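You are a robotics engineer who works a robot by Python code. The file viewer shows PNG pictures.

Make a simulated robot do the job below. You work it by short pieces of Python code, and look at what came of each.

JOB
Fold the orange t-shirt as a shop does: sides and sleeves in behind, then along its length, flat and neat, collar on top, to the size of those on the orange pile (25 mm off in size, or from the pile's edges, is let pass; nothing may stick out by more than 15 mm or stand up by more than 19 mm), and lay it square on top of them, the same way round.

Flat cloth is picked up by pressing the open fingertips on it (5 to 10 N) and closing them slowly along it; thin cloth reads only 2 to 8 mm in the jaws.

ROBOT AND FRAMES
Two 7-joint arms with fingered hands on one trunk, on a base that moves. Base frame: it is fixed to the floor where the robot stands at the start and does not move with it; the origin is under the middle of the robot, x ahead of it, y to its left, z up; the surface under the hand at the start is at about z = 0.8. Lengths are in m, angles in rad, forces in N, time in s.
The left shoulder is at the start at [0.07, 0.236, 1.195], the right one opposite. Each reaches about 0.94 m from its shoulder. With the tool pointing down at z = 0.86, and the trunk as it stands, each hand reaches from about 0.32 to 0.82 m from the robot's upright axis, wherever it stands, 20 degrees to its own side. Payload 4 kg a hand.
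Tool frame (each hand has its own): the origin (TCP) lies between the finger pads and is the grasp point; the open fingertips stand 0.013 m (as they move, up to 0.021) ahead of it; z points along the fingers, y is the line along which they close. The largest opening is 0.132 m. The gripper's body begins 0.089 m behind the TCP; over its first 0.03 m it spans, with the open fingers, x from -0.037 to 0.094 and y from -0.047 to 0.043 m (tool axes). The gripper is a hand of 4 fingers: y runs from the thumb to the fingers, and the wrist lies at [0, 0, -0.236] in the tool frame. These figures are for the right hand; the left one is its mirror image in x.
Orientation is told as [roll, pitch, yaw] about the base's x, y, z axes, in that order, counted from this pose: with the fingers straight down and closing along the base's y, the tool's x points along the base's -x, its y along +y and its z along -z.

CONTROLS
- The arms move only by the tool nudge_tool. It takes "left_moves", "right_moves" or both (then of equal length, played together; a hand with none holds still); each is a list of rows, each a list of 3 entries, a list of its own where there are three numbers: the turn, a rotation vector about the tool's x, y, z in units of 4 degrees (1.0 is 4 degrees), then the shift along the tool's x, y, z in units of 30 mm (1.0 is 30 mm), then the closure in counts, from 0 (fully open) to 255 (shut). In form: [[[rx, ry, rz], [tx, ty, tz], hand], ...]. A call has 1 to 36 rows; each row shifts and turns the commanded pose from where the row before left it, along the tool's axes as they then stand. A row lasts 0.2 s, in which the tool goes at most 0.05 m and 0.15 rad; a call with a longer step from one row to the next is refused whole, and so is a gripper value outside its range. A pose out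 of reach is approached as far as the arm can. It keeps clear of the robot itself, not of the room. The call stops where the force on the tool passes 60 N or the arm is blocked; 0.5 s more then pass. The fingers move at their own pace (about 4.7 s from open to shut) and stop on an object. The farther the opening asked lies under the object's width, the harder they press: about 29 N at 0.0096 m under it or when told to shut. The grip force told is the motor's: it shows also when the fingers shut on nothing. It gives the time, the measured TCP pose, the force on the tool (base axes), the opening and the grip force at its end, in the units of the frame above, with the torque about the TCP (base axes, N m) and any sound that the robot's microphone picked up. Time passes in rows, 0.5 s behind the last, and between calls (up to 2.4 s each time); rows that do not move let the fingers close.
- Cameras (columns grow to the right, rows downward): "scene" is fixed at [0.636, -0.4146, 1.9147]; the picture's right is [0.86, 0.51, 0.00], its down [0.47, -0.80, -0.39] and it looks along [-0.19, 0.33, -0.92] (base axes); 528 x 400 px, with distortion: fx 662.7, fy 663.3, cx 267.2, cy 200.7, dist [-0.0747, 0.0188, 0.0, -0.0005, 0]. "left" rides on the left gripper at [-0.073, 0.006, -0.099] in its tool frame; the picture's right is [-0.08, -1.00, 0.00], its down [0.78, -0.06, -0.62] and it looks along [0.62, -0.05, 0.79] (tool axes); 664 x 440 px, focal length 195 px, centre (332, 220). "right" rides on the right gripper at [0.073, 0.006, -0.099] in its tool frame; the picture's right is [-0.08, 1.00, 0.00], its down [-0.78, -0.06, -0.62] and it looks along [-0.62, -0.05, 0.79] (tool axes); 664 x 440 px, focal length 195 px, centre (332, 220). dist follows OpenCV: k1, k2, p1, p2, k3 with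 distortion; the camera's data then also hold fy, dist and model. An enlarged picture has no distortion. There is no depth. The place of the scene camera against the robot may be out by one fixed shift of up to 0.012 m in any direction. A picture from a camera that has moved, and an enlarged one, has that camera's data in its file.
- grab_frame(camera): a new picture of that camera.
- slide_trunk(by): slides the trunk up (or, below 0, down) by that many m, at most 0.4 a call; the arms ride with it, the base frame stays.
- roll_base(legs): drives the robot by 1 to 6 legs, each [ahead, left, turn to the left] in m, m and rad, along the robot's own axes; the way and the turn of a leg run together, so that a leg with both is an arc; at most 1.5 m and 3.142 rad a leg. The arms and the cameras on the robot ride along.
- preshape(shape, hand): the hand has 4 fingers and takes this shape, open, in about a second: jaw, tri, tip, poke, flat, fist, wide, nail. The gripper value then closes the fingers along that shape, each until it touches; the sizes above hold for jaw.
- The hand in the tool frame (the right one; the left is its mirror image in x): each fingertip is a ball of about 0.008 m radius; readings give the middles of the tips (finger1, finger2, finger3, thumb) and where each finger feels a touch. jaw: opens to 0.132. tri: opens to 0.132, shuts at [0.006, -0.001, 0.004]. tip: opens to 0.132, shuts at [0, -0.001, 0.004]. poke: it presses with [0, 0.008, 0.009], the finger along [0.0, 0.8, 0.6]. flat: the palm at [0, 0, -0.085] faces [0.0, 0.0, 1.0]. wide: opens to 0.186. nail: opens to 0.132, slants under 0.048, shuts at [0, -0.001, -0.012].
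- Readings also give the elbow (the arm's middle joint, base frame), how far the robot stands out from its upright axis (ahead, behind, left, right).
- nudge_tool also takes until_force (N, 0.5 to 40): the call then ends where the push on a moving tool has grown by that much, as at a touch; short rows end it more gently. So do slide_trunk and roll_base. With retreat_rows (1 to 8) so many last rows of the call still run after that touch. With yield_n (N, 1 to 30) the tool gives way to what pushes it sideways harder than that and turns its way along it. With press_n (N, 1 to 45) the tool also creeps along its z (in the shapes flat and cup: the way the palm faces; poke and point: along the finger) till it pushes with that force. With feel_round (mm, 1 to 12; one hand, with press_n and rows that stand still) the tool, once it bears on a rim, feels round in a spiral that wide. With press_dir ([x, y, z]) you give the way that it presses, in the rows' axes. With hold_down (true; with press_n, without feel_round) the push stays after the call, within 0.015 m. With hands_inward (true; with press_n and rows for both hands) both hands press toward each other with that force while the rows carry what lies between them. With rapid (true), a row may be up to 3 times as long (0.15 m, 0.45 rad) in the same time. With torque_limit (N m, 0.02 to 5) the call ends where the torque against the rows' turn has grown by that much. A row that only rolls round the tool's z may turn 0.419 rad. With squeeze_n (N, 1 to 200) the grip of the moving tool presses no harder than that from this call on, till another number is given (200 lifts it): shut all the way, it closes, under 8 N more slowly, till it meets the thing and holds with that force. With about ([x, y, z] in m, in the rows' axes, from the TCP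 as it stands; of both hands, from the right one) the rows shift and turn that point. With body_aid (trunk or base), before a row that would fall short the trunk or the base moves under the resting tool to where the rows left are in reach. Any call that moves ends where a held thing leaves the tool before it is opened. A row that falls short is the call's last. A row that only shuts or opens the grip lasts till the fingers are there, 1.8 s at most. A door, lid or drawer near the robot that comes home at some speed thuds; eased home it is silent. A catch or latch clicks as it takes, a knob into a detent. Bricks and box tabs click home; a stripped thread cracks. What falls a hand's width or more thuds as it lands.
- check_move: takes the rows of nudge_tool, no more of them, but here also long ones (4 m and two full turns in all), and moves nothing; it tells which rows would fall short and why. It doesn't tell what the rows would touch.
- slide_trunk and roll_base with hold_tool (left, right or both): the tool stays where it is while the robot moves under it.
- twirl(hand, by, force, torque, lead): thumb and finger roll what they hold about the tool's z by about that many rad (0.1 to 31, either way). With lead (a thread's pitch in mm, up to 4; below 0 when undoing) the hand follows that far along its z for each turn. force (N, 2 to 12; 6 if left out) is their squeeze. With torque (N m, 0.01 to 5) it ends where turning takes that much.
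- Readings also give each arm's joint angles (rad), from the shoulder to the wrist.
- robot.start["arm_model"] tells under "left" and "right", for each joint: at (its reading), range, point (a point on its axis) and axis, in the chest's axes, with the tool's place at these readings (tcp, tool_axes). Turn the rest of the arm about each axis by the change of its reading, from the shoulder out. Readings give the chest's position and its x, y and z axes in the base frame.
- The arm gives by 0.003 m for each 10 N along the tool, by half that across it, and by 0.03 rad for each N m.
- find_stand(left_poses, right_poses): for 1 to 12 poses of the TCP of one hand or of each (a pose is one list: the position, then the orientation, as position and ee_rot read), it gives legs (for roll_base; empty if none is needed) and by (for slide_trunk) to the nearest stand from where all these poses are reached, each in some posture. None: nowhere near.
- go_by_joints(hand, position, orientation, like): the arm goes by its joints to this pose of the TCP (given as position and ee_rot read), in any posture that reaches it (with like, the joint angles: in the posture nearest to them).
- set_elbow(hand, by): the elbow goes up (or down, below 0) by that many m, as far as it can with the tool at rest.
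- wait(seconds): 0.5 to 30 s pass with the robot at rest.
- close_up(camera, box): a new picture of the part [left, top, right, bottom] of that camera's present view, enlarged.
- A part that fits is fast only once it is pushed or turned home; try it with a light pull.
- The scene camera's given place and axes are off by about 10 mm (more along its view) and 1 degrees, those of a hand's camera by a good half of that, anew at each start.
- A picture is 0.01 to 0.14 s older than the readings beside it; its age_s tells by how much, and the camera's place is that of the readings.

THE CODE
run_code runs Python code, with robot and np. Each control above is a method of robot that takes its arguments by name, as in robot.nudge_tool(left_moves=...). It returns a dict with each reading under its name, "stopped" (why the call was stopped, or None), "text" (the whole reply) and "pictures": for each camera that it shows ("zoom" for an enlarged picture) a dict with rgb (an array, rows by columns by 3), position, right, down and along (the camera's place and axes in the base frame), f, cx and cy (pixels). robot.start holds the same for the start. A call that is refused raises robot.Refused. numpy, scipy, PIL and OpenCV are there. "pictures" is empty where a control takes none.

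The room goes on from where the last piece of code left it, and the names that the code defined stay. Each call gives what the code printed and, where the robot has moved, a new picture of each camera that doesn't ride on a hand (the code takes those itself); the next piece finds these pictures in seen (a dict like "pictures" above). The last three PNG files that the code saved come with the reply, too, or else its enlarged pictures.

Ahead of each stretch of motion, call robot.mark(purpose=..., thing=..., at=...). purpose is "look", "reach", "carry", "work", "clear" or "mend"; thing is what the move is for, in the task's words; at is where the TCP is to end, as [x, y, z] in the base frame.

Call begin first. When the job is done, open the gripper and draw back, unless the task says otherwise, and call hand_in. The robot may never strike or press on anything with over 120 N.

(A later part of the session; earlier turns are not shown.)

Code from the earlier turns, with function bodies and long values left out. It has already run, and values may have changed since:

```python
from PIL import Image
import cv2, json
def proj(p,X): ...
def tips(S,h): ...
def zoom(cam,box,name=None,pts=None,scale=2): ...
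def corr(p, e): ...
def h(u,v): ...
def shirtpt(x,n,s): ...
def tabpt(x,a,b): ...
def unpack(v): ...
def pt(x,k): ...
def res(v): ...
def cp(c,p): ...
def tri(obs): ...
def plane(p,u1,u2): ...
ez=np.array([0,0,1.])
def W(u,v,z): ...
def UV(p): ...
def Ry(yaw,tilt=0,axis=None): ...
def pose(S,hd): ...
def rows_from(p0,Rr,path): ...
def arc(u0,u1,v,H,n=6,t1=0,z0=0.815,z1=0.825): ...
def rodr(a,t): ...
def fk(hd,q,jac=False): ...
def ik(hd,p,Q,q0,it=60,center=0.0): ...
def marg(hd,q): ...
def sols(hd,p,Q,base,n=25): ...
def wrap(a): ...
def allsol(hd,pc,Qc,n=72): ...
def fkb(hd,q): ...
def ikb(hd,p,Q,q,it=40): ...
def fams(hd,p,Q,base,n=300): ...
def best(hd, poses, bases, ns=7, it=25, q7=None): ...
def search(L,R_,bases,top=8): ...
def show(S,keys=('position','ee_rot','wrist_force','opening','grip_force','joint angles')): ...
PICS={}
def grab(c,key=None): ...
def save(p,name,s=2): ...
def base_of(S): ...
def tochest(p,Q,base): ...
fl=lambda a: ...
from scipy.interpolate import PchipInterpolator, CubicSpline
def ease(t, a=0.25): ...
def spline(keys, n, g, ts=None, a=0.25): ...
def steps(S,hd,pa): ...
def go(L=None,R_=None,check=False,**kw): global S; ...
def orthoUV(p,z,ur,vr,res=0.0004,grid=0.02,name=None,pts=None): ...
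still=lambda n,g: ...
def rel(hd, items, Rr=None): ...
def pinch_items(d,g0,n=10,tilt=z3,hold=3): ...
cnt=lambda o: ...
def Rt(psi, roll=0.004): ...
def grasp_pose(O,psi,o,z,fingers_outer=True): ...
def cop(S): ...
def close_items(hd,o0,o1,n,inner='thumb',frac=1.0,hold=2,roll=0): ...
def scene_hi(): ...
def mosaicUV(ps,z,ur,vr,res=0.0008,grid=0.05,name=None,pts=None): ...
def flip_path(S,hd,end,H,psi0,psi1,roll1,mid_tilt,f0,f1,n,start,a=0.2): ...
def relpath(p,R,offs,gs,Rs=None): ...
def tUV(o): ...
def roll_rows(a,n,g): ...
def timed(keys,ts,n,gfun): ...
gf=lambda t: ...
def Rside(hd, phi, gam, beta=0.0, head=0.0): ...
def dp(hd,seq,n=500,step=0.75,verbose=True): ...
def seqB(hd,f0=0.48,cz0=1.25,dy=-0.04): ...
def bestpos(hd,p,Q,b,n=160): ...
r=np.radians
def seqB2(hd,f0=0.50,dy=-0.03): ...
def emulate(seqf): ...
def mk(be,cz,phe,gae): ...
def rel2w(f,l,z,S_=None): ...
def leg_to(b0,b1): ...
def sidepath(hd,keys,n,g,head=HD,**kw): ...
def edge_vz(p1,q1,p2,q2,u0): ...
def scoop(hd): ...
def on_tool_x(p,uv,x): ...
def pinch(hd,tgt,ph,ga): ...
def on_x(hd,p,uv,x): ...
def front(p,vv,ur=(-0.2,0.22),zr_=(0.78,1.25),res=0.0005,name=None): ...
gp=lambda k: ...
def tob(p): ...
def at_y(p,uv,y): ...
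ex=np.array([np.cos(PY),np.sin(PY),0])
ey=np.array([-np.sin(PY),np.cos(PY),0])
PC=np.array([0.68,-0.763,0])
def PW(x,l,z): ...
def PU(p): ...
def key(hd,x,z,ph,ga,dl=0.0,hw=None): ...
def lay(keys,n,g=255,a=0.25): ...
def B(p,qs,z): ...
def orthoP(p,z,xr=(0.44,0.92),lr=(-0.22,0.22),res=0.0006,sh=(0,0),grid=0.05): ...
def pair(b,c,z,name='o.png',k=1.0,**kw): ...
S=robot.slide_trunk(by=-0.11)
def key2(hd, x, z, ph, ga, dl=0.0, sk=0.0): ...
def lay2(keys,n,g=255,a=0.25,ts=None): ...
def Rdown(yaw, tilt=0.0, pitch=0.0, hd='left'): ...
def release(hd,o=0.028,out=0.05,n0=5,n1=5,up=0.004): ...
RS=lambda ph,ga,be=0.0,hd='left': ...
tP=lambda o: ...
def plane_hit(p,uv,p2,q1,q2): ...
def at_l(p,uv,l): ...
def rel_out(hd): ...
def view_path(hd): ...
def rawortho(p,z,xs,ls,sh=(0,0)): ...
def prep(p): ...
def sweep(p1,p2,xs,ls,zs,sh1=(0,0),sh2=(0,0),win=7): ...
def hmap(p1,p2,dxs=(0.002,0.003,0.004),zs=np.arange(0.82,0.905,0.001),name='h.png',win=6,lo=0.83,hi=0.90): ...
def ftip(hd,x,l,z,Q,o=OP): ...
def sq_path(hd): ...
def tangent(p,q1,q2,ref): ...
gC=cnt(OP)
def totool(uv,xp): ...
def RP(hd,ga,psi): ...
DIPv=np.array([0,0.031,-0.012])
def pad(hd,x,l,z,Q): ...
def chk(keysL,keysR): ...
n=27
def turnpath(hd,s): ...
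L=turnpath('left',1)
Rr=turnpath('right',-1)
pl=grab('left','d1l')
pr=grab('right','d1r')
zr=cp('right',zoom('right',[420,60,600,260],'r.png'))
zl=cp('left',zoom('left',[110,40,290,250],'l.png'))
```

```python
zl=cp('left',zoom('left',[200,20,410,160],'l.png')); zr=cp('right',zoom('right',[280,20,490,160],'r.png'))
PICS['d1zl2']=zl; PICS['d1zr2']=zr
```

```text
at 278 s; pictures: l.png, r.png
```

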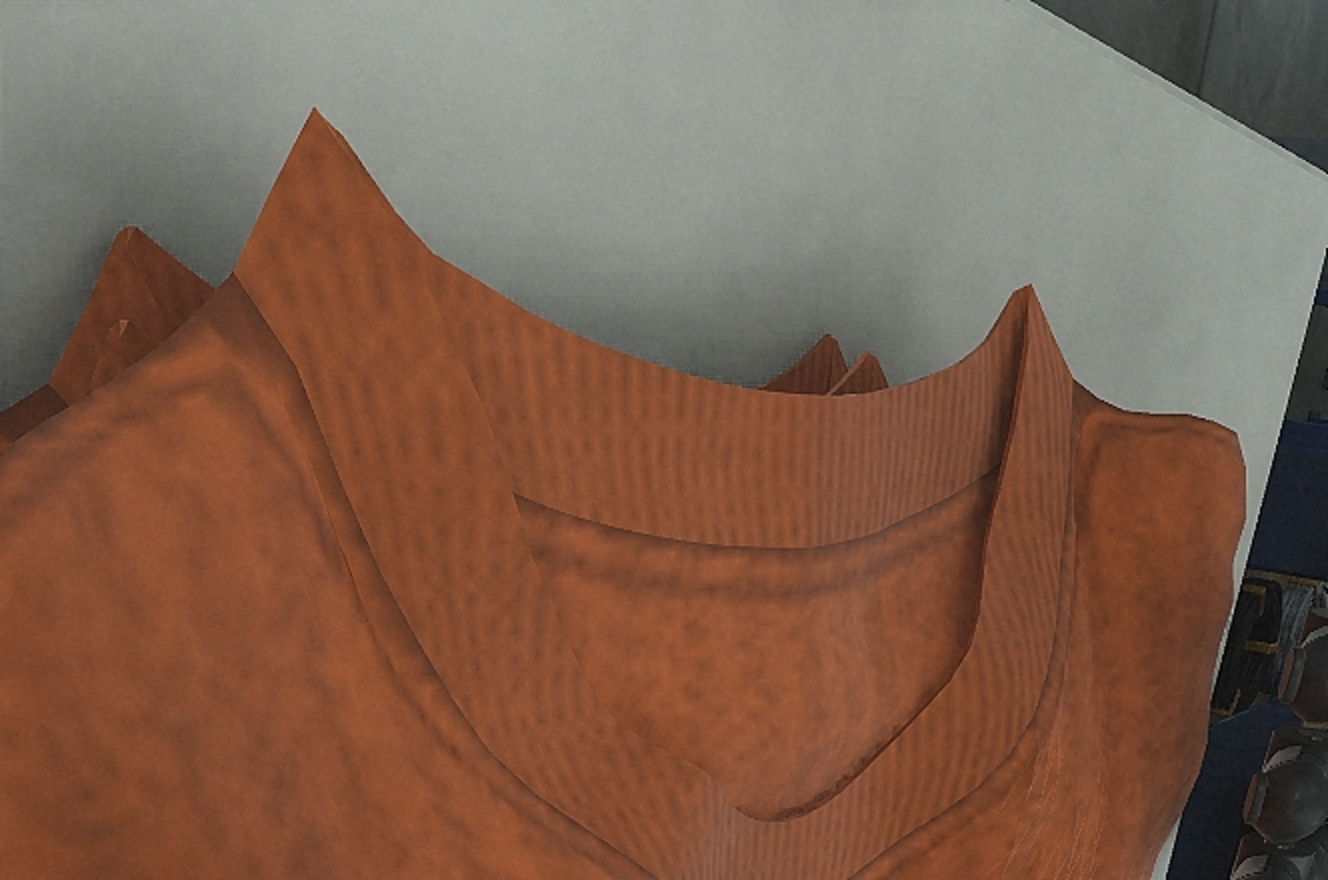

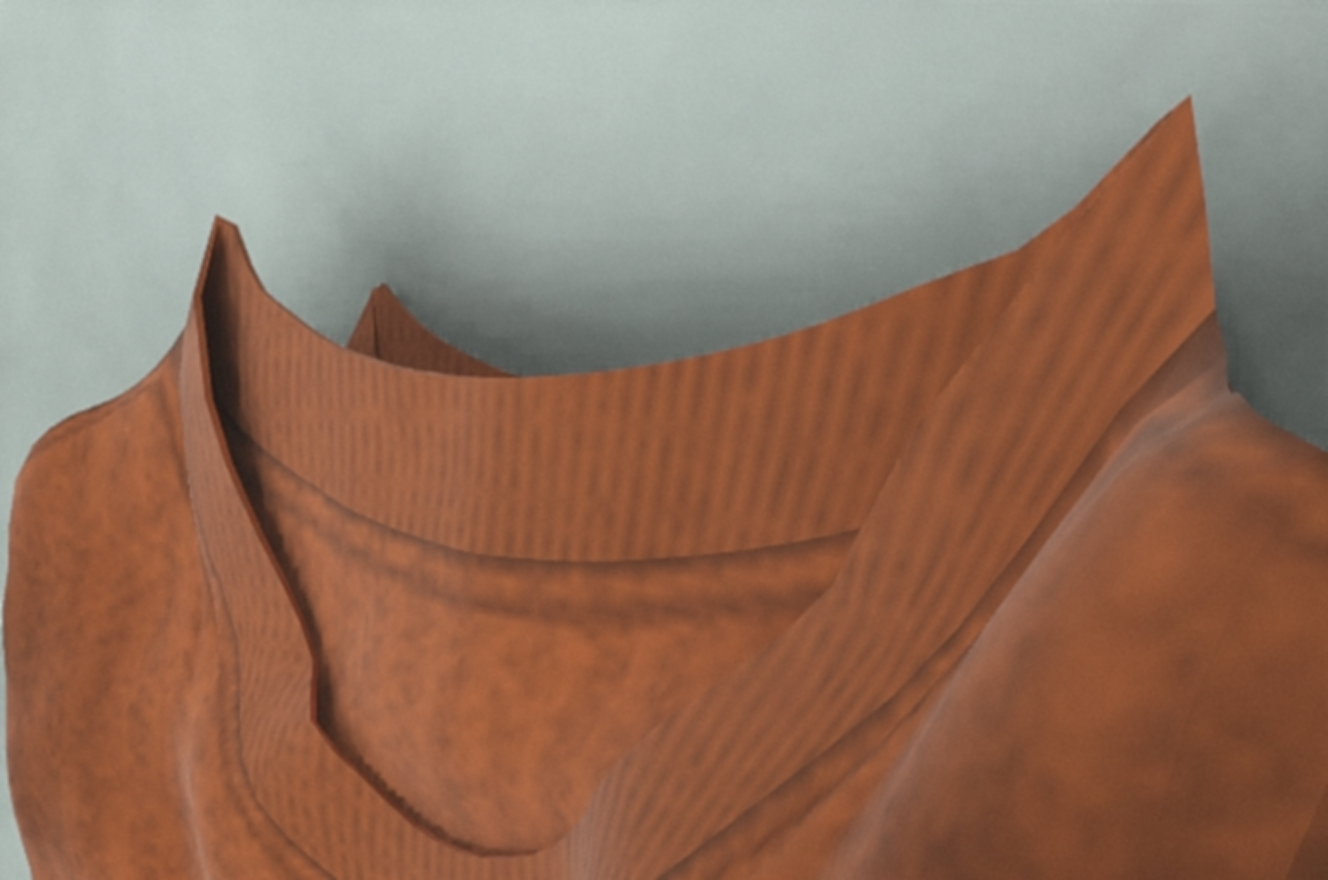

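```python
print('my L',tP([(zl,h(315,108)),(zr,h(217,216))]))
print('my R',tP([(zl,h(1031,285)),(zr,h(1190,97))]))
print('pile low L',tP([(zl,h(130,227)),(zr,h(382,285))]))
print('left cam: pile lowR',B(zl,[(829,335)],0.802),'pile top R',B(zl,[(868,352)],0.812),B(zl,[(868,352)],0.806),'pile top L',B(zl,[(123,320)],0.812),'low L',B(zl,[(130,227)],0.802))
print('sh R',tP([(zl,h(1237,435)),(PICS['d1zr'],h(684,240))]))
print('sh L',tP([(PICS['d1zl'],h(540,315)),(zr,h(35,445))]))
```

```text
my L (array([0.8692, 0.0627, 0.835 ]), [array([ 3.8, 32. ]), array([ -2.9, -18.6])])
my R (array([ 0.8647, -0.0937,  0.8328]), [array([-1.1,  7.2]), array([  4.5, -17.7])])
pile low L (array([0.8583, 0.0637, 0.8005]), [array([ 7.1, 30. ]), array([ -0.9, -18.8])])
left cam: pile lowR [(0.857, -0.073)] pile top R [(0.855, -0.072)] [(0.855, -0.081)] pile top L [(0.856, 0.074)] low L [(0.864, 0.065)]
sh R (array([ 0.8407, -0.1373,  0.8641]), [array([-0.8, 13.4]), array([ 15.7, -31.1])])
sh L (array([0.8357, 0.1244, 0.8479]), [array([ 8.6, 18.1]), array([ -0.5, -10.8])])
at 278 s; pictures: none, as the robot has not moved
```

```python
a=gp('c2l'); b=gp('c2r')
print(PU(a['position']),PU(b['position']))
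Image.fromarray(np.vstack([np.hstack([orthoP(a,z,xr=(0.46,0.58),lr=(-0.18,0.18),res=0.0005,grid=0.02),orthoP(b,z,xr=(0.46,0.58),lr=(-0.18,0.18),res=0.0005,grid=0.02)]) for z in(0.825,0.845,0.86)])).save('o.png')
```

```text
[0.4621 0.2052 0.9206] [ 0.4681 -0.2082  0.9203]
at 278 s; pictures: o.png
```

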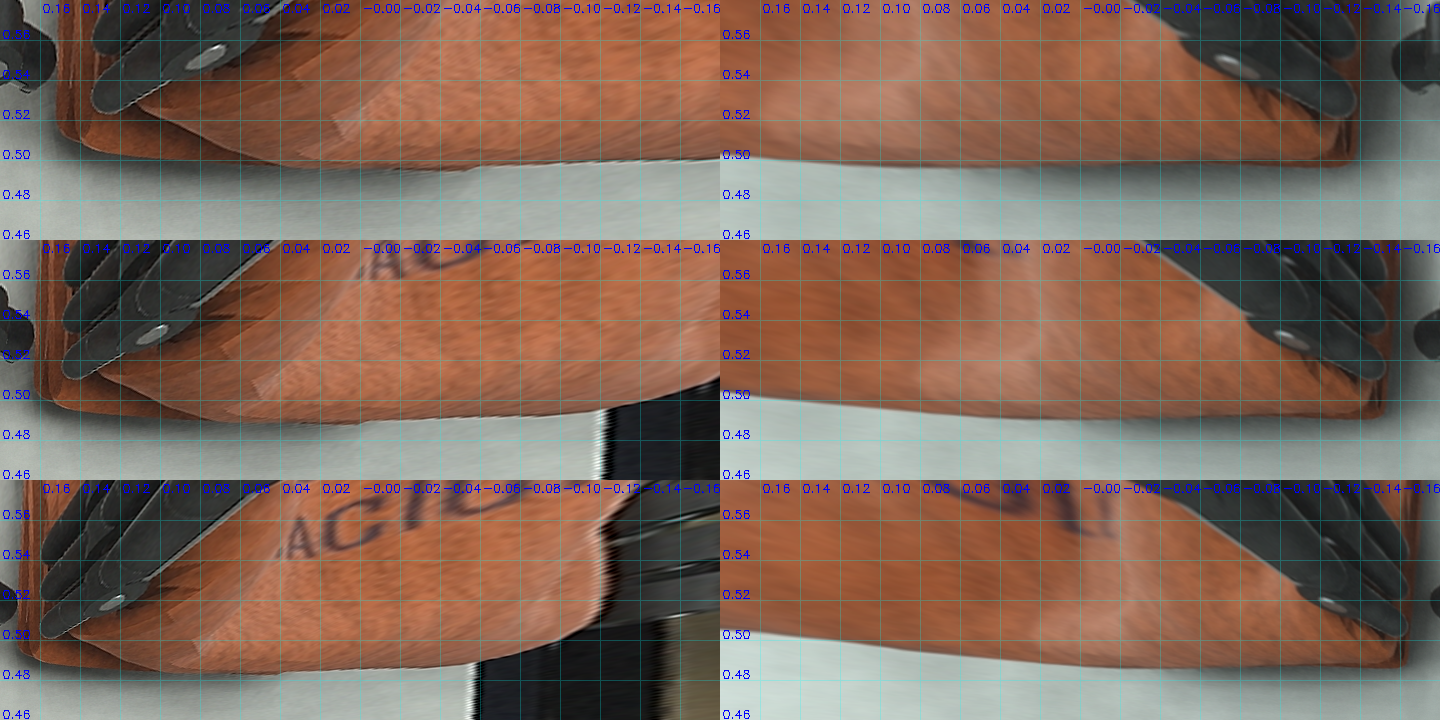

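```python
for k,v in PICS.items():
    p=v[1] if isinstance(v,tuple) else v
    try: print(k,isinstance(v,tuple) and v[0],np.round(PU(p['position']),3),int(p['f']))
    except Exception as e: print(k,'?',type(v))
zl_=PICS['d1zl']
print('pile top hem',[B(zl_,[(418,542)],z) for z in(0.81,0.815,0.82)],'low hem',[B(zl_,[(427,408)],z) for z in(0.80,0.805)],'my hem',[B(zl_,[(567,648)],z) for z in(0.83,0.835,0.84)])
print('pile top sh',[B(zl_,[(408,478)],z) for z in(0.815,0.82,0.825)],'low sh',[B(zl_,[(422,335)],z) for z in(0.805,0.81)])
```

```text
rA right [0.465 0.134 1.161] 195
lA left [0.585 0.498 1.189] 195
rB right [0.466 0.135 1.305] 195
lB left [0.586 0.499 1.333] 195
l1 left [0.241 0.897 0.954] 195
r1 right [0.323 0.243 0.953] 195
l2 left [0.231 0.904 0.913] 195
r2 right [0.324 0.245 0.914] 195
l3 left [0.259 0.902 0.946] 195
r3 right [0.348 0.244 0.941] 195
r5 right [0.599 0.25  1.072] 195
e_l left [0.864 1.122 1.008] 195
e_r right [0.298 1.144 1.013] 195
f_l left [0.83  1.123 0.865] 195
f_r right [0.341 1.145 0.866] 195
g_l left [0.773 1.106 0.895] 195
g_r right [0.392 1.123 0.893] 195
h_l left [0.761 1.078 0.92 ] 195
h_r right [0.418 1.094 0.925] 195
i_l left [0.8   1.026 1.123] 195
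i_r right [0.363 1.045 1.122] 195
j_l left [0.801 0.968 1.403] 195
j_r right [0.361 0.987 1.404] 195
k_l left [0.801 0.969 1.593] 195
k_r right [0.361 0.986 1.593] 195
l_l left [0.758 0.236 1.593] 195
l_r right [ 0.757 -0.206  1.594] 195
m_l left [0.442 0.229 1.075] 195
m_r right [ 0.443 -0.195  1.088] 195
n_l left [0.599 0.24  0.945] 195
n_r right [ 0.642 -0.155  0.959] 195
o_l left [0.596 0.285 0.956] 195
o_r right [ 0.642 -0.155  0.96 ] 195
p_l left [0.708 0.094 1.016] 195
p_r right [ 0.642 -0.156  0.959] 195
q_l left [0.627 0.043 0.96 ] 195
q_r right [ 0.642 -0.156  0.959] 195
r_l left [ 0.662 -0.042  0.993] 195
r_r right [ 0.642 -0.156  0.959] 195
s_l left [0.549 0.21  1.241] 195
s_r right [ 0.549 -0.216  1.24 ] 195
t_l left [0.799 0.2   1.033] 195
t_r right [ 0.799 -0.209  1.032] 195
u_l left [0.873 0.203 0.94 ] 195
u_r right [ 0.871 -0.209  0.94 ] 195
v_l left [0.857 0.273 0.962] 195
v_r right [ 0.856 -0.279  0.963] 195
w_l left [0.677 0.17  1.193] 195
w_r right [ 0.678 -0.17   1.192] 195
x_l left [0.466 0.237 0.932] 195
x_r right [ 0.466 -0.238  0.931] 195
c1l left [0.466 0.237 0.932] 195
c1r right [ 0.466 -0.238  0.931] 195
c2l left [0.468 0.21  0.927] 195
c2r right [ 0.468 -0.212  0.926] 195
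c3l left [0.587 0.208 0.929] 195
c3r right [ 0.588 -0.213  0.924] 195
c4l left [0.728 0.21  0.925] 195
c4r right [ 0.727 -0.215  0.919] 195
d1l left [0.857 0.173 0.976] 195
d1r right [ 0.859 -0.174  0.976] 195
d1zr False [ 0.858 -0.168  0.972] 429
d1zl False [0.863 0.167 0.971] 408
d1zl2 False [0.863 0.167 0.971] 612
d1zr2 False [ 0.858 -0.168  0.972] 612
pile top hem [[(0.805, 0.139)], [(0.806, 0.14)], [(0.808, 0.141)]] low hem [[(0.82, 0.128)], [(0.821, 0.129)]] my hem [[(0.791, 0.132)], [(0.794, 0.134)], [(0.797, 0.135)]]
pile top sh [[(0.815, 0.137)], [(0.817, 0.138)], [(0.818, 0.139)]] low sh [[(0.83, 0.125)], [(0.831, 0.127)]]
at 278 s; pictures: none, as the robot has not moved
```

```python
kw=dict(xr=(0.46,0.56),lr=(-0.18,0.18),res=0.0005,grid=0.02)
rows=[]
for ka,kb,z in(('w_l','w_r',0.85),('x_l','x_r',0.85),('m_l','m_r',0.825),('s_l','s_r',0.85)):
    a=gp(ka); b=gp(kb); print(ka,PU(a['position']),PU(b['position']))
    rows.append(np.hstack([orthoP(a,z,**kw),orthoP(b,z,**kw)]))
Image.fromarray(np.vstack(rows)).save('o.png')
```

```text
w_l [0.6773 0.1614 1.189 ] [ 0.6771 -0.1667  1.1859]
x_l [0.4604 0.2322 0.9263] [ 0.4665 -0.2344  0.9249]
m_l [0.4431 0.2214 1.0806] [ 0.4429 -0.1878  1.0873]
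s_l [0.5496 0.2019 1.2464] [ 0.5482 -0.2083  1.2392]
at 278 s; pictures: o.png
```

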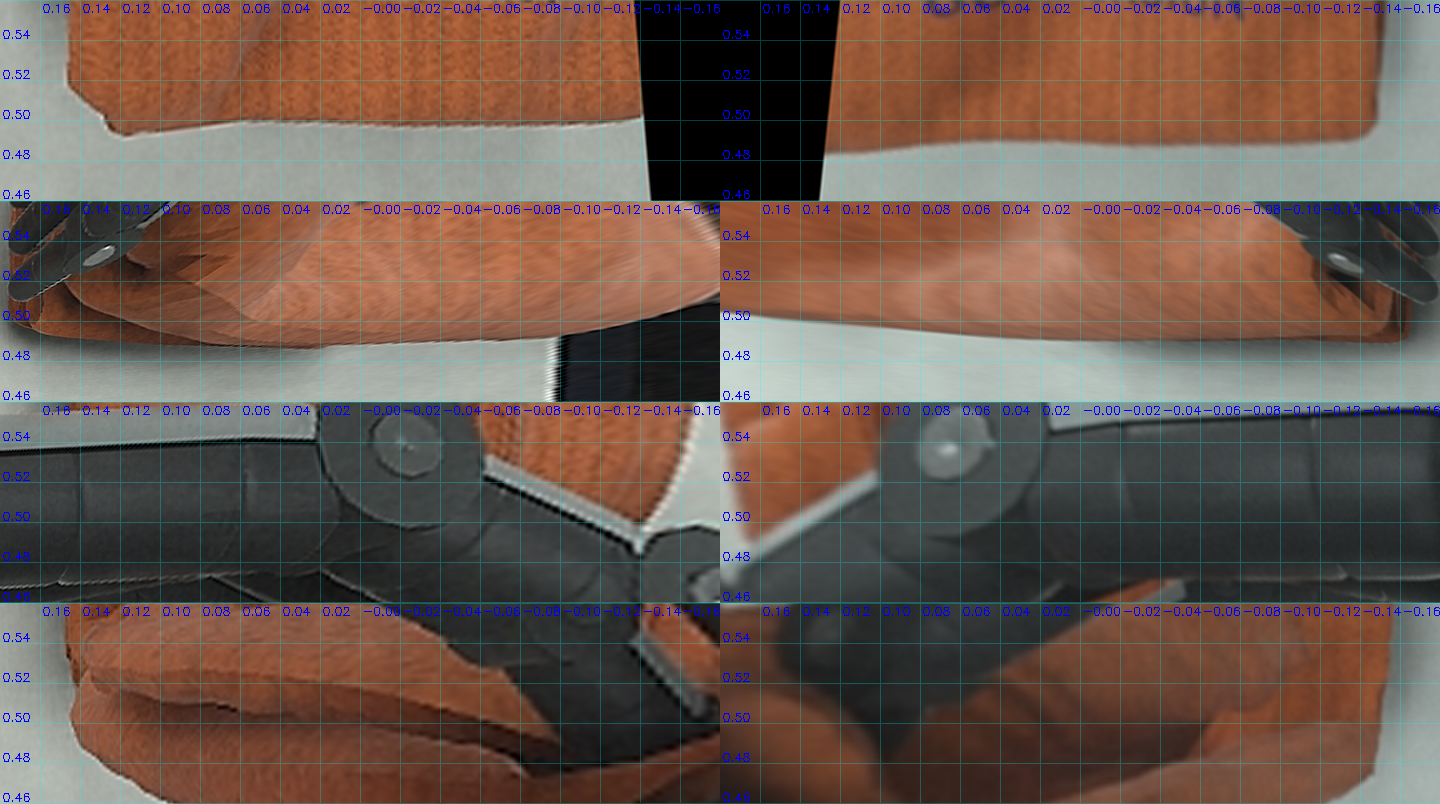

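```python
PL=RP('left',35,0); PR=RP('right',35,0); DN=[0,float(np.cos(r(35))),float(np.sin(r(35)))]
kl=[pose(S,'left'),pad('left',0.785,0.112,0.862,PL)]; kr=[pose(S,'right'),pad('right',0.785,-0.120,0.862,PR)]
robot.mark(purpose='work',thing='orange t-shirt',at=fl(pad('right',0.785,-0.120,0.845,PR)[0]))
go(spline(kl,5,gC),spline(kr,5,gC))
def dip(hd): p,Q=pose(S,hd); return np.round(PU(p+Q@DIPv),4)
print(dip('left'),dip('right'))
S=robot.nudge_tool(left_moves=still(8,gC),right_moves=still(8,gC),press_n=8,press_dir=DN); show(S)
print(dip('left'),dip('right')); cop(S)
pl=grab('left','d2l'); pr=grab('right','d2r'); save(pl,'l.png'); save(pr,'r.png')
```

```text
t 279.3 stopped None base [0.1778, -0.7648, 0.012] chest [0.1856, -0.7614, 1.3451]
  left uv [ 0.2479 -0.6701  0.8801] {'position': [0.7847, -0.677, 0.8801], 'ee_rot': [-0.961, 0.002, 0.012], 'wrist_force': [-0.2, 0.0, 0.1], 'opening': 0.0125, 'grip_force': 0.0, 'joint angles': [1.332, 0.571, -2.138, 1.159, -0.075, 0.742, -2.128]}
  right uv [ 0.2545 -0.8473  0.8806] {'position': [0.7862, -0.8543, 0.8806], 'ee_rot': [-0.958, 0.0, -3.129], 'wrist_force': [1.1, 0.6, 1.1], 'opening': 0.0107, 'grip_force': 0.0, 'joint angles': [1.346, 0.595, -2.171, 1.154, -0.054, 0.775, -2.129]}
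  extra {"left joints allow a turn about the tool's z of": [1.222, -6.283], "right joints allow a turn about the tool's z of": [6.283, -1.222]}
[0.7858 0.1122 0.8616] [ 0.785  -0.1203  0.8621]
t 281.8 stopped None base [0.1778, -0.7648, 0.012] chest [0.1851, -0.7614, 1.3451]
  left uv [ 0.2473 -0.67    0.8604] {'position': [0.7841, -0.6769, 0.8604], 'ee_rot': [-0.961, 0.002, 0.012], 'wrist_force': [-0.2, 0.0, 1.3], 'opening': 0.0116, 'grip_force': 0.1, 'joint angles': [1.286, 0.539, -2.136, 1.094, -0.058, 0.761, -2.138]}
  right uv [ 0.2543 -0.8474  0.8668] {'position': [0.786, -0.8544, 0.8668], 'ee_rot': [-0.957, 0.002, -3.13], 'wrist_force': [0.9, 0.7, 1.7], 'opening': 0.011, 'grip_force': 0.1, 'joint angles': [1.312, 0.574, -2.168, 1.11, -0.042, 0.787, -2.136]}
  extra {'left_mean force': [-0.02, 0.06, 0.86], 'right_mean force': [1.2, 0.71, 1.51], "left joints allow a turn about the tool's z of": [1.222, -6.283], "right joints allow a turn about the tool's z of": [6.283, -1.222]}
[0.7852 0.1123 0.8419] [ 0.7848 -0.1204  0.8484]
left F tool [ 0.2 -1.1 -0.7] centre of pressure x,y(+ = fingers) [-0.018  0.019] [[-0.0228, 0.0137, 0.0051], [0.0, 0.0127, 0.005], [0.0232, 0.0128, 0.0042], [-0.0004, -0.0156, 0.0043]] {}
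right F tool [ 0.9 -1.8 -0.4] centre of pressure x,y(+ = fingers) [-0.367  0.283] [[0.0236, 0.0145, 0.0053], [0.0006, 0.0141, 0.0048], [-0.023, 0.014, 0.0063], [0.0002, -0.015, 0.0042]] {}
at 282 s; pictures: scene, l.png, r.png
```

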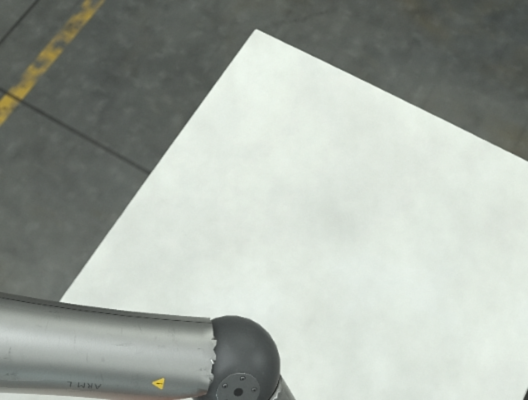

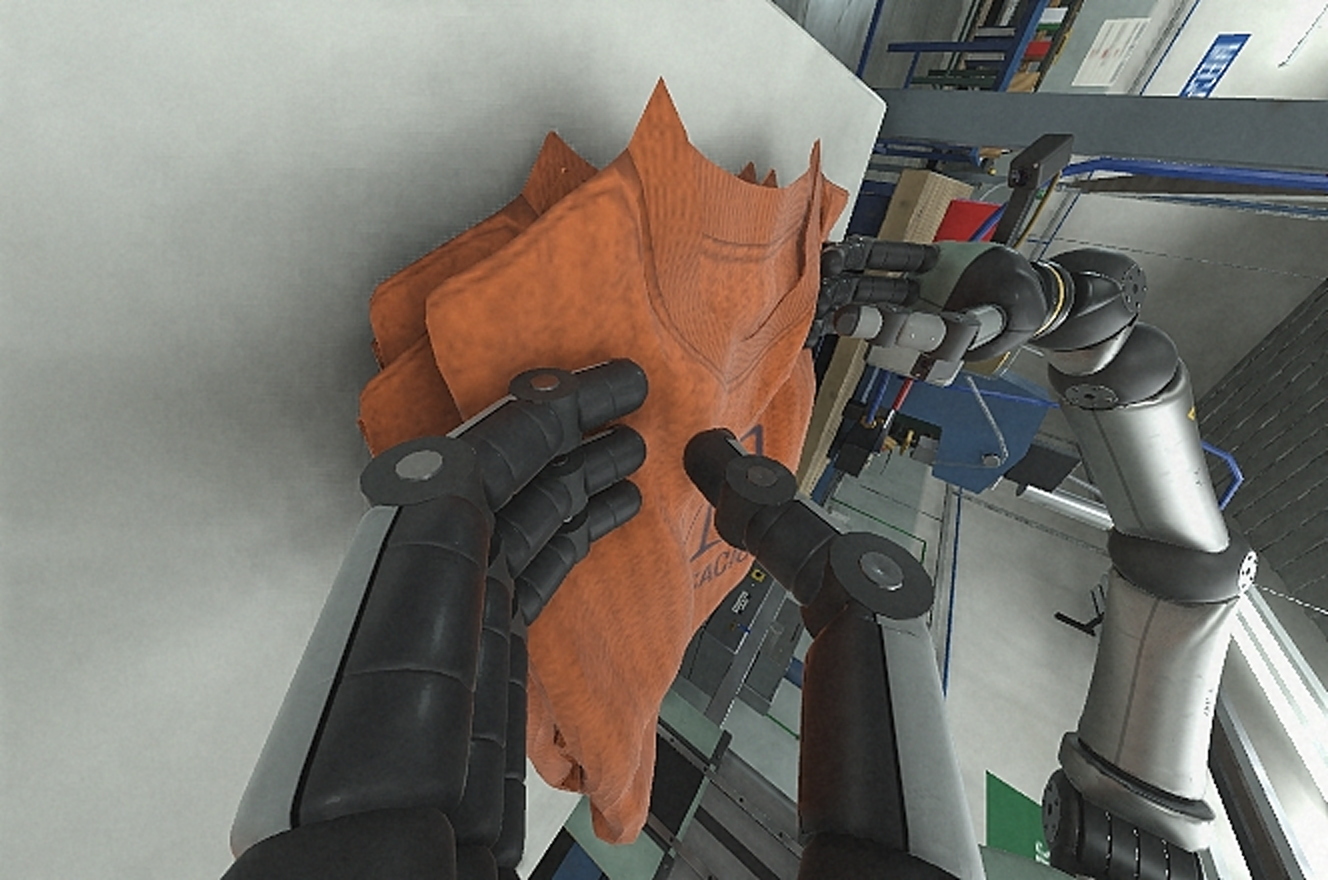

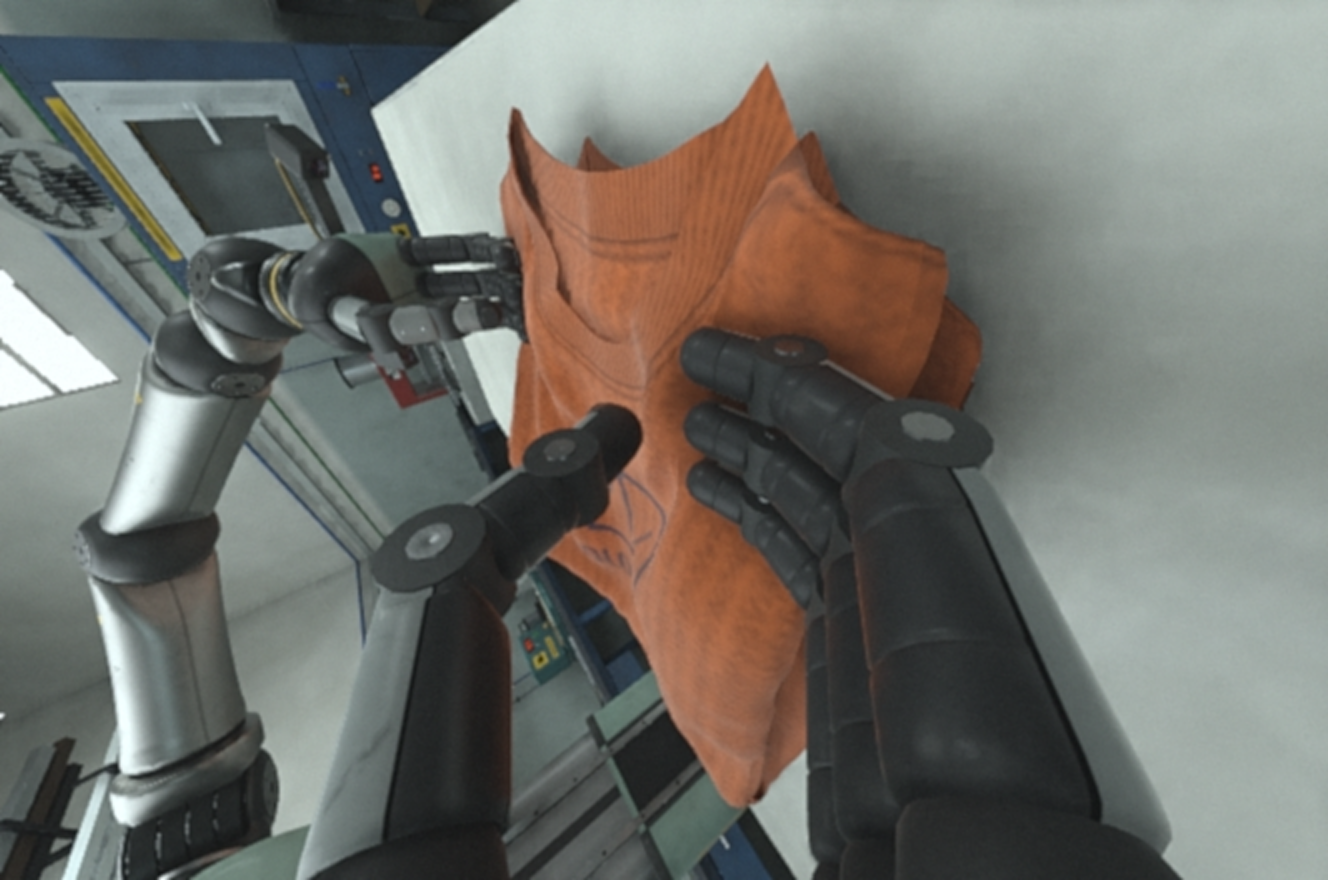

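```python
S=robot.nudge_tool(left_moves=still(10,gC),right_moves=still(10,gC),press_n=8,press_dir=DN); show(S)
print(dip('left'),dip('right')); cop(S)
pl=grab('left','d3l'); pr=grab('right','d3r'); save(pl,'l.png'); save(pr,'r.png')
```

```text
t 284.9 stopped None base [0.1778, -0.7648, 0.012] chest [0.1843, -0.7615, 1.3451]
  left uv [ 0.248  -0.6705  0.8492] {'position': [0.7848, -0.6774, 0.8492], 'ee_rot': [-0.96, -0.002, 0.012], 'wrist_force': [-0.5, 0.0, 5.1], 'opening': 0.0113, 'grip_force': 0.1, 'joint angles': [1.258, 0.518, -2.135, 1.049, -0.045, 0.775, -2.143]}
  right uv [ 0.2541 -0.8476  0.8552] {'position': [0.7858, -0.8546, 0.8552], 'ee_rot': [-0.957, 0.002, -3.13], 'wrist_force': [1.2, 0.8, 4.5], 'opening': 0.011, 'grip_force': 0.1, 'joint angles': [1.283, 0.555, -2.164, 1.065, -0.03, 0.801, -2.142]}
  extra {'left_mean force': [-0.22, -0.07, 3.18], 'right_mean force': [1.18, 0.79, 2.9], "left joints allow a turn about the tool's z of": [1.222, -6.283], "right joints allow a turn about the tool's z of": [6.283, -1.222]}
[0.786  0.1118 0.8307] [ 0.7846 -0.1206  0.8368]
left F tool [ 0.5 -4.2 -2.9] centre of pressure x,y(+ = fingers) [-0.006  0.046] [[-0.0233, 0.0129, 0.0049], [0.0, 0.0127, 0.005], [0.0232, 0.0128, 0.0042], [-0.0004, -0.0156, 0.0043]] {}
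right F tool [ 1.2 -4.1 -1.9] centre of pressure x,y(+ = fingers) [-0.12   0.129] [[0.0236, 0.0145, 0.0053], [0.0006, 0.0141, 0.0048], [-0.0236, 0.0125, 0.0052], [0.0002, -0.015, 0.0042]] {}
at 287 s; pictures: scene, l.png, r.png
```

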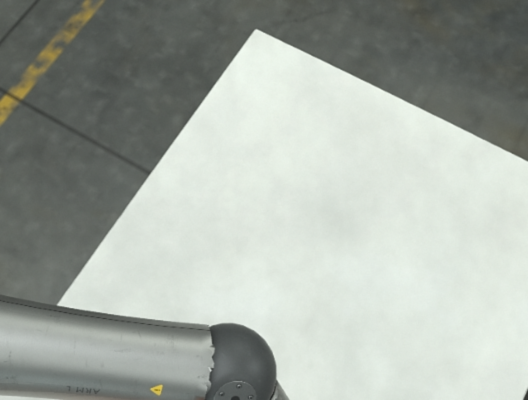

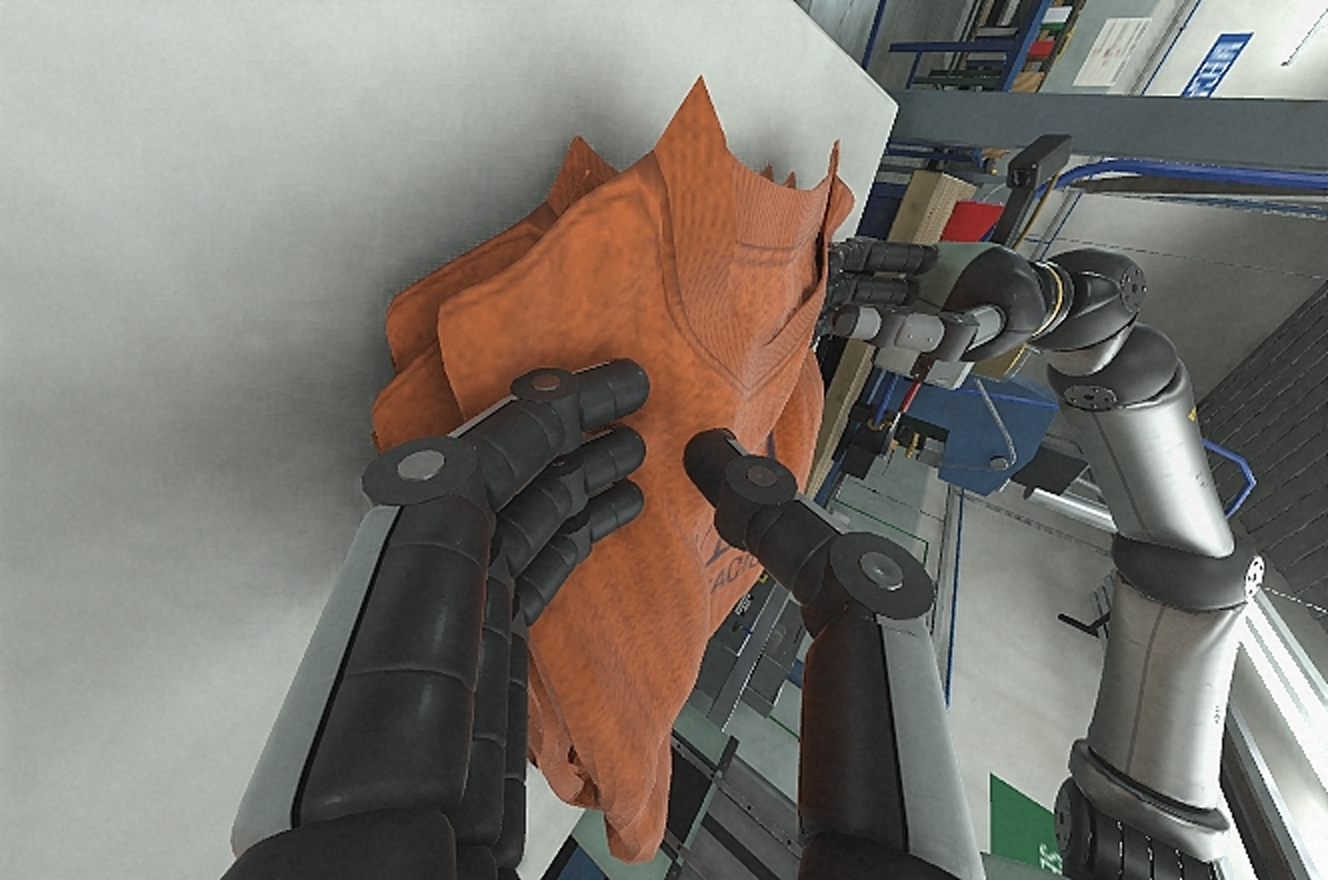

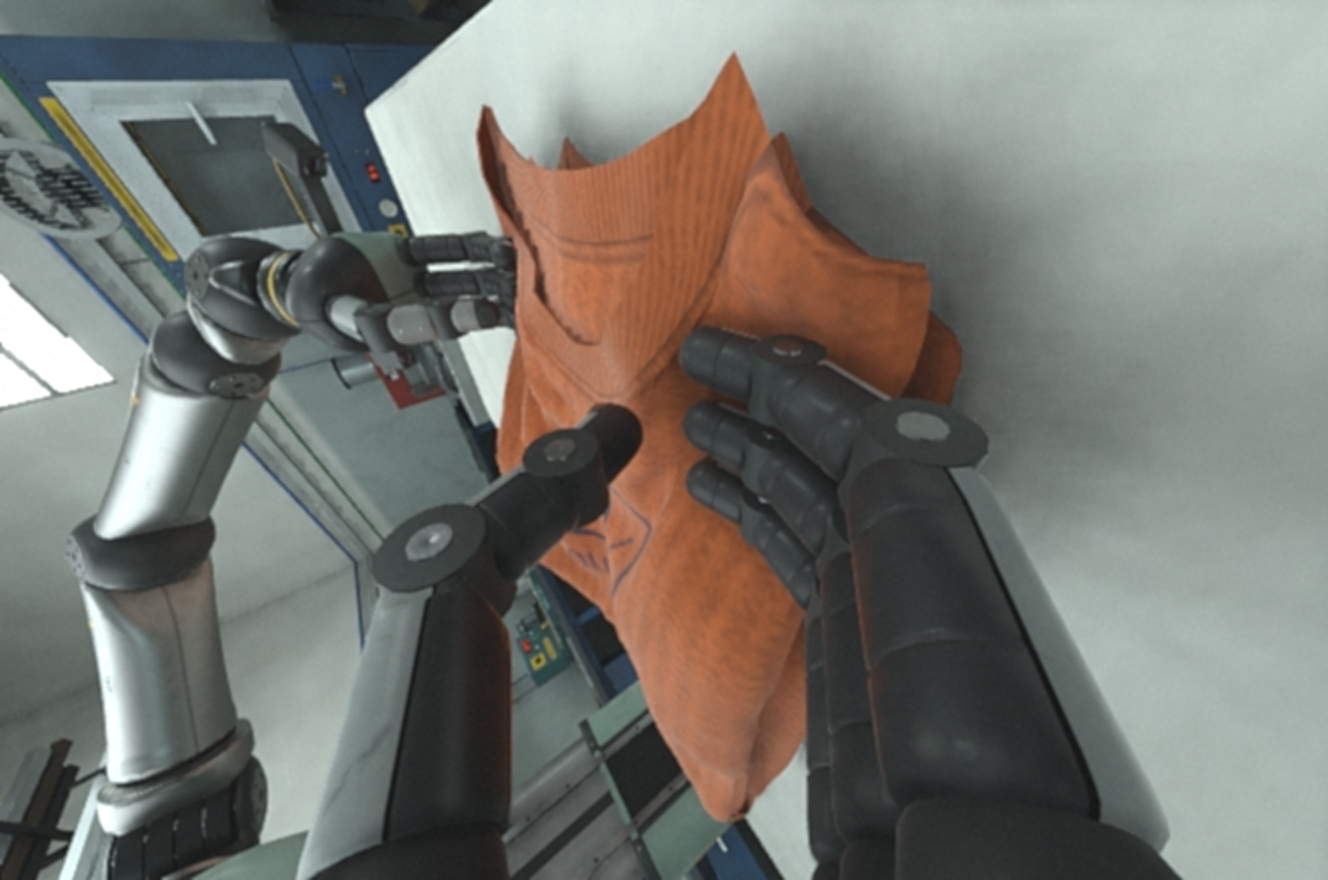

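```python
def hop(hd,s,x1,l1,z1,Q):
    d=dip(hd); return [pose(S,hd),pad(hd,d[0]-0.003*np.sign(d[0]-x1),d[1],0.88,Q),pad(hd,x1,l1,z1,Q)]
kl=hop('left',1,0.735,0.116,0.905,PL); kr=hop('right',-1,0.735,-0.122,0.905,PR)
robot.mark(purpose='reach',thing='orange t-shirt',at=fl(kr[-1][0]))
go(timed(kl,[0,0.5,1],7,lambda t:gC),timed(kr,[0,0.5,1],7,lambda t:gC))
pl=grab('left','d4l'); pr=grab('right','d4r'); save(pl,'l.png'); save(pr,'r.png')
```

```text
t 289.1 stopped None base [0.1778, -0.7648, 0.012] chest [0.1855, -0.7615, 1.345]
  left uv [ 0.1969 -0.6688  0.9221] {'position': [0.7337, -0.6742, 0.9221], 'ee_rot': [-0.958, 0.003, 0.016], 'wrist_force': [0.1, -0.1, -0.1], 'opening': 0.0116, 'grip_force': 0.1, 'joint angles': [1.449, 0.737, -2.166, 1.497, -0.126, 0.592, -2.136]}
  right uv [ 0.2058 -0.8516  0.9224] {'position': [0.7374, -0.8572, 0.9224], 'ee_rot': [-0.957, 0.0, -3.13], 'wrist_force': [1.3, 0.7, 0.6], 'opening': 0.0107, 'grip_force': 0.1, 'joint angles': [1.471, 0.757, -2.204, 1.484, -0.106, 0.632, -2.147]}
  extra {"left joints allow a turn about the tool's z of": [1.047, -5.76], "right joints allow a turn about the tool's z of": [5.934, -1.047]}
at 289 s; pictures: scene, l.png, r.png
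```

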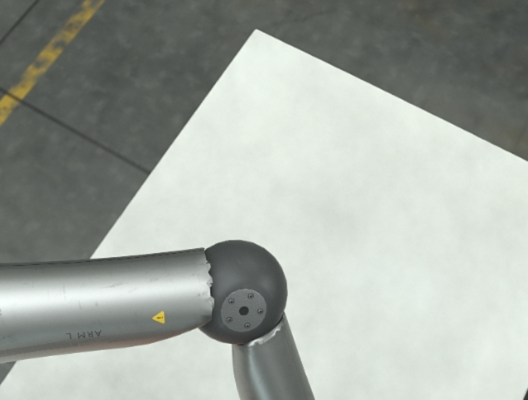

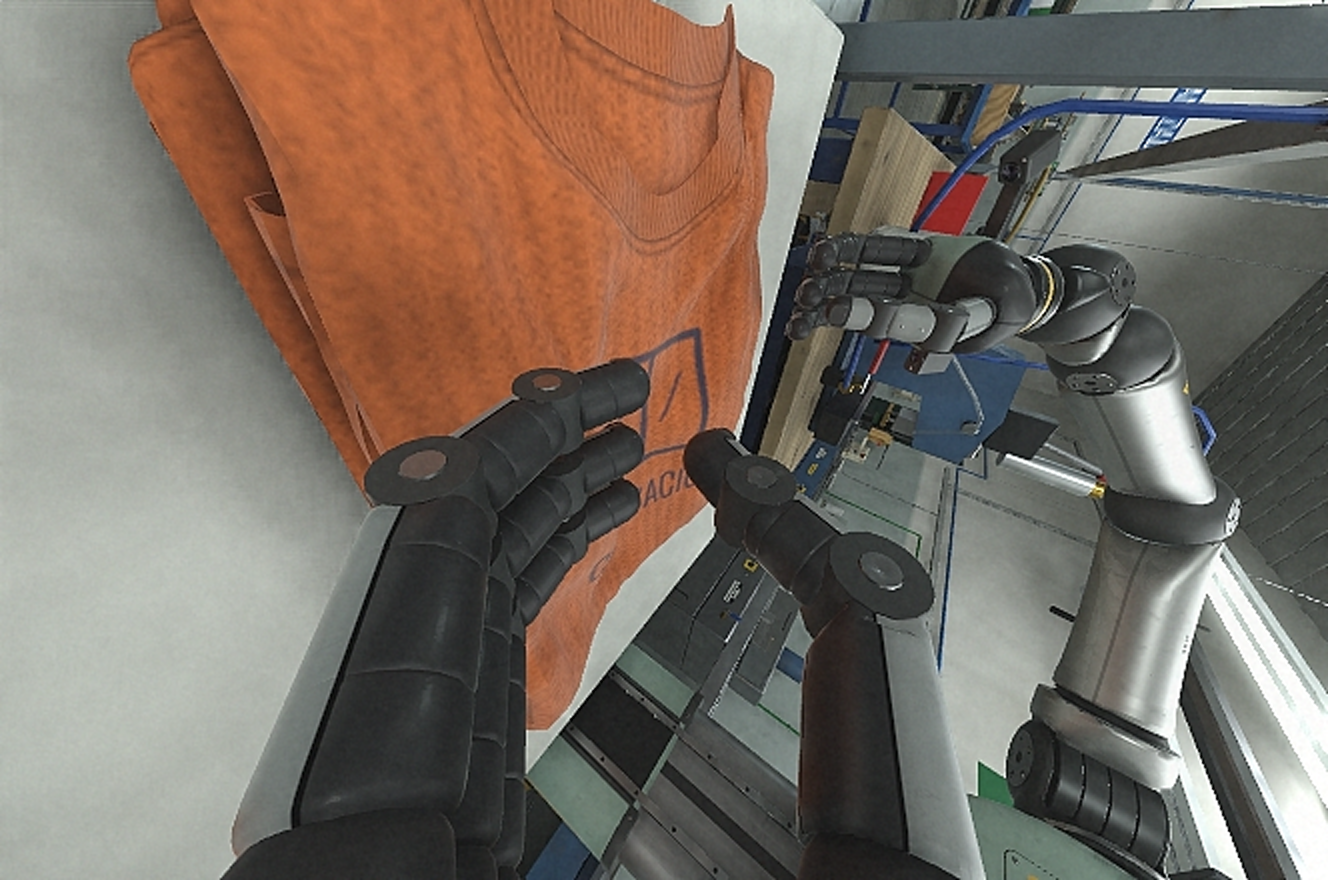

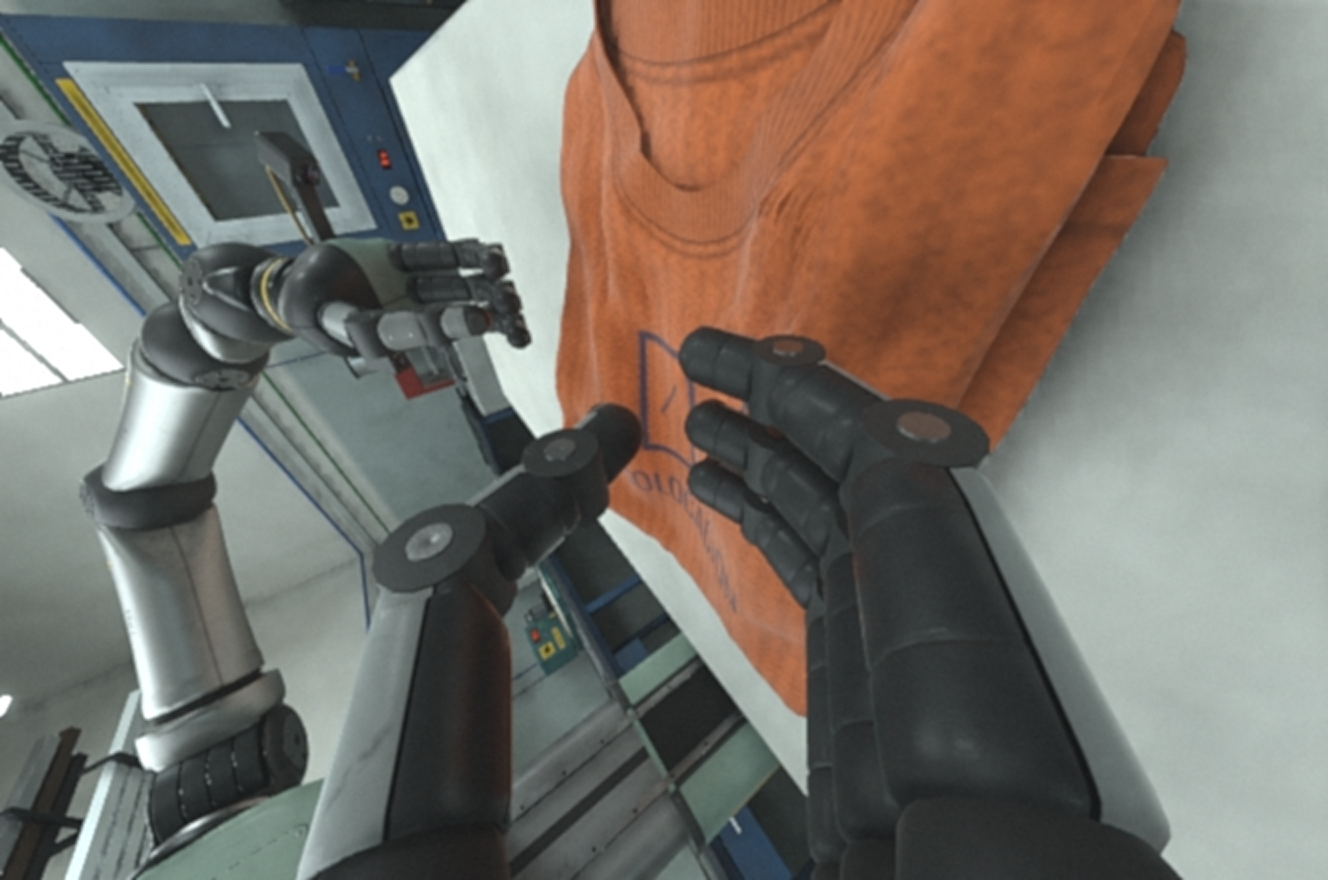

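```python
def side_ortho(p,l,xr=(0.46,0.90),zr=(0.80,0.90),res=0.00033):
    xx=np.arange(xr[0],xr[1],res); zz=np.arange(zr[1],zr[0],-res); X_,Z_=np.meshgrid(xx,zz)
    Wd=PC+(X_[...,None]-0.68)*ex+l*ey+Z_[...,None]*ez
    uv,d=proj(p,Wd); uv[d<0.02]=-10
    im=cv2.remap(np.ascontiguousarray(p['rgb']),uv[...,0].astype(np.float32),uv[...,1].astype(np.float32),cv2.INTER_CUBIC); o=im.copy()
    for z in np.arange(0.81,zr[1],0.01):
        k=int(round((zr[1]-z)/res)); cv2.line(o,(0,k),(im.shape[1],k),(0,255,255),1)
        for I in(im,o): cv2.putText(I,f'{z:.2f}',(2,k-2),0,0.4,(255,255,255),1)
    for x in np.arange(0.5,xr[1],0.05):
        k=int(round((x-xr[0])/res)); cv2.line(o,(k,0),(k,im.shape[0]),(0,255,255),1)
        for I in(im,o): cv2.putText(I,f'{x:.2f}',(k+2,12),0,0.4,(255,255,255),1)
    return cv2.addWeighted(im,0.75,o,0.25,0)
kw=dict(zr=(0.82,0.89))
Image.fromarray(np.vstack([side_ortho(gp('d1l'),-0.12,**kw),side_ortho(gp('d4l'),-0.12,**kw),side_ortho(gp('d1r'),0.115,**kw),side_ortho(gp('d4r'),0.115,**kw)])).save('o.png')
```

```text
at 289 s; pictures: o.png
```

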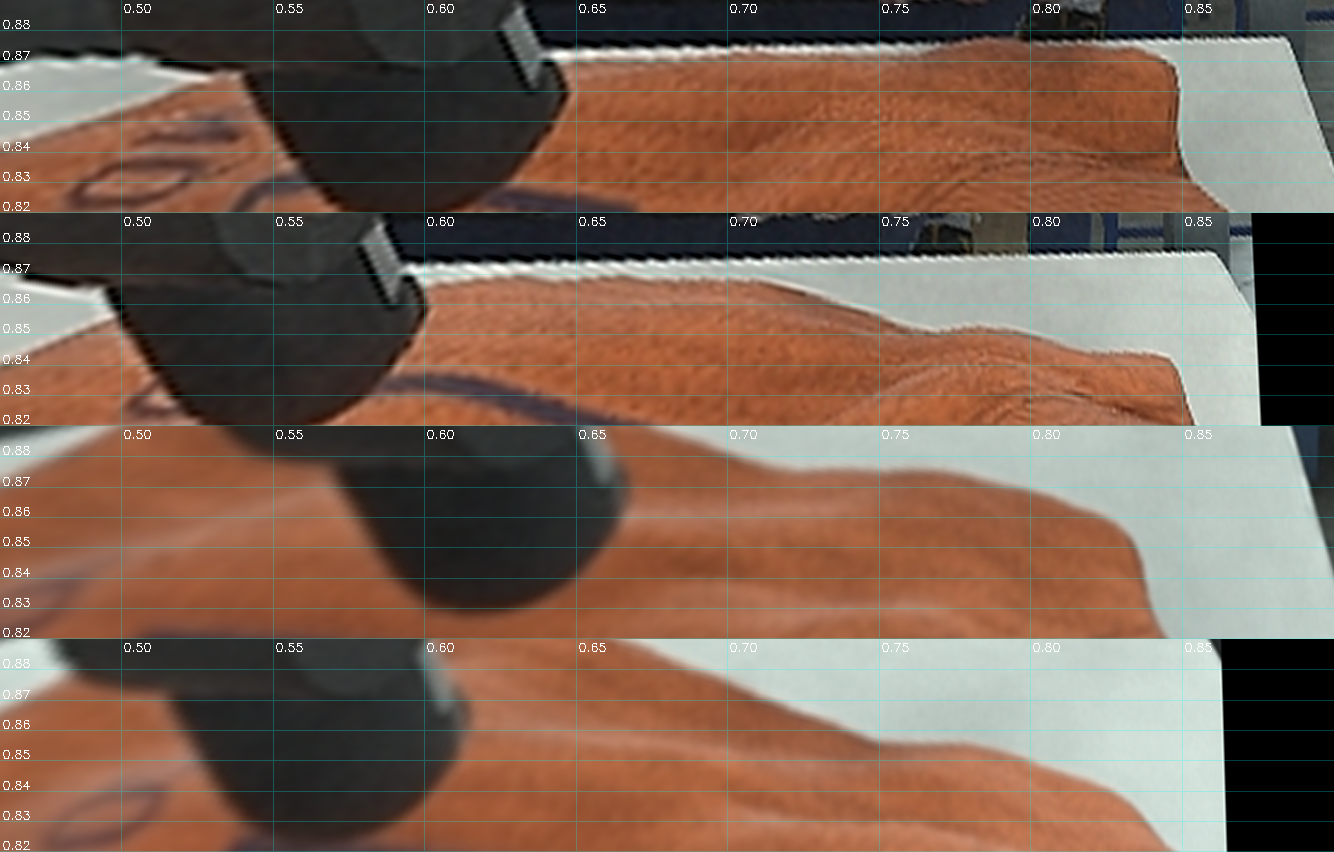

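```python
zl=cp('left',zoom('left',[300,0,420,80],'l.png'))
a=gp('d1l')
print('before',at_l(a,h(725,132),-0.094),'shoulder',at_l(a,h(792,178),-0.135))
a=gp('d4l')
print('after',at_l(a,h(730,5),-0.094),'shoulder',at_l(a,h(771,73),-0.135))
```

```text
before [ 0.8663 -0.094   0.8314] shoulder [ 0.8458 -0.135   0.8634]
after [ 0.869  -0.094   0.8229] shoulder [ 0.8482 -0.135   0.8336]
at 289 s; pictures: l.png
```

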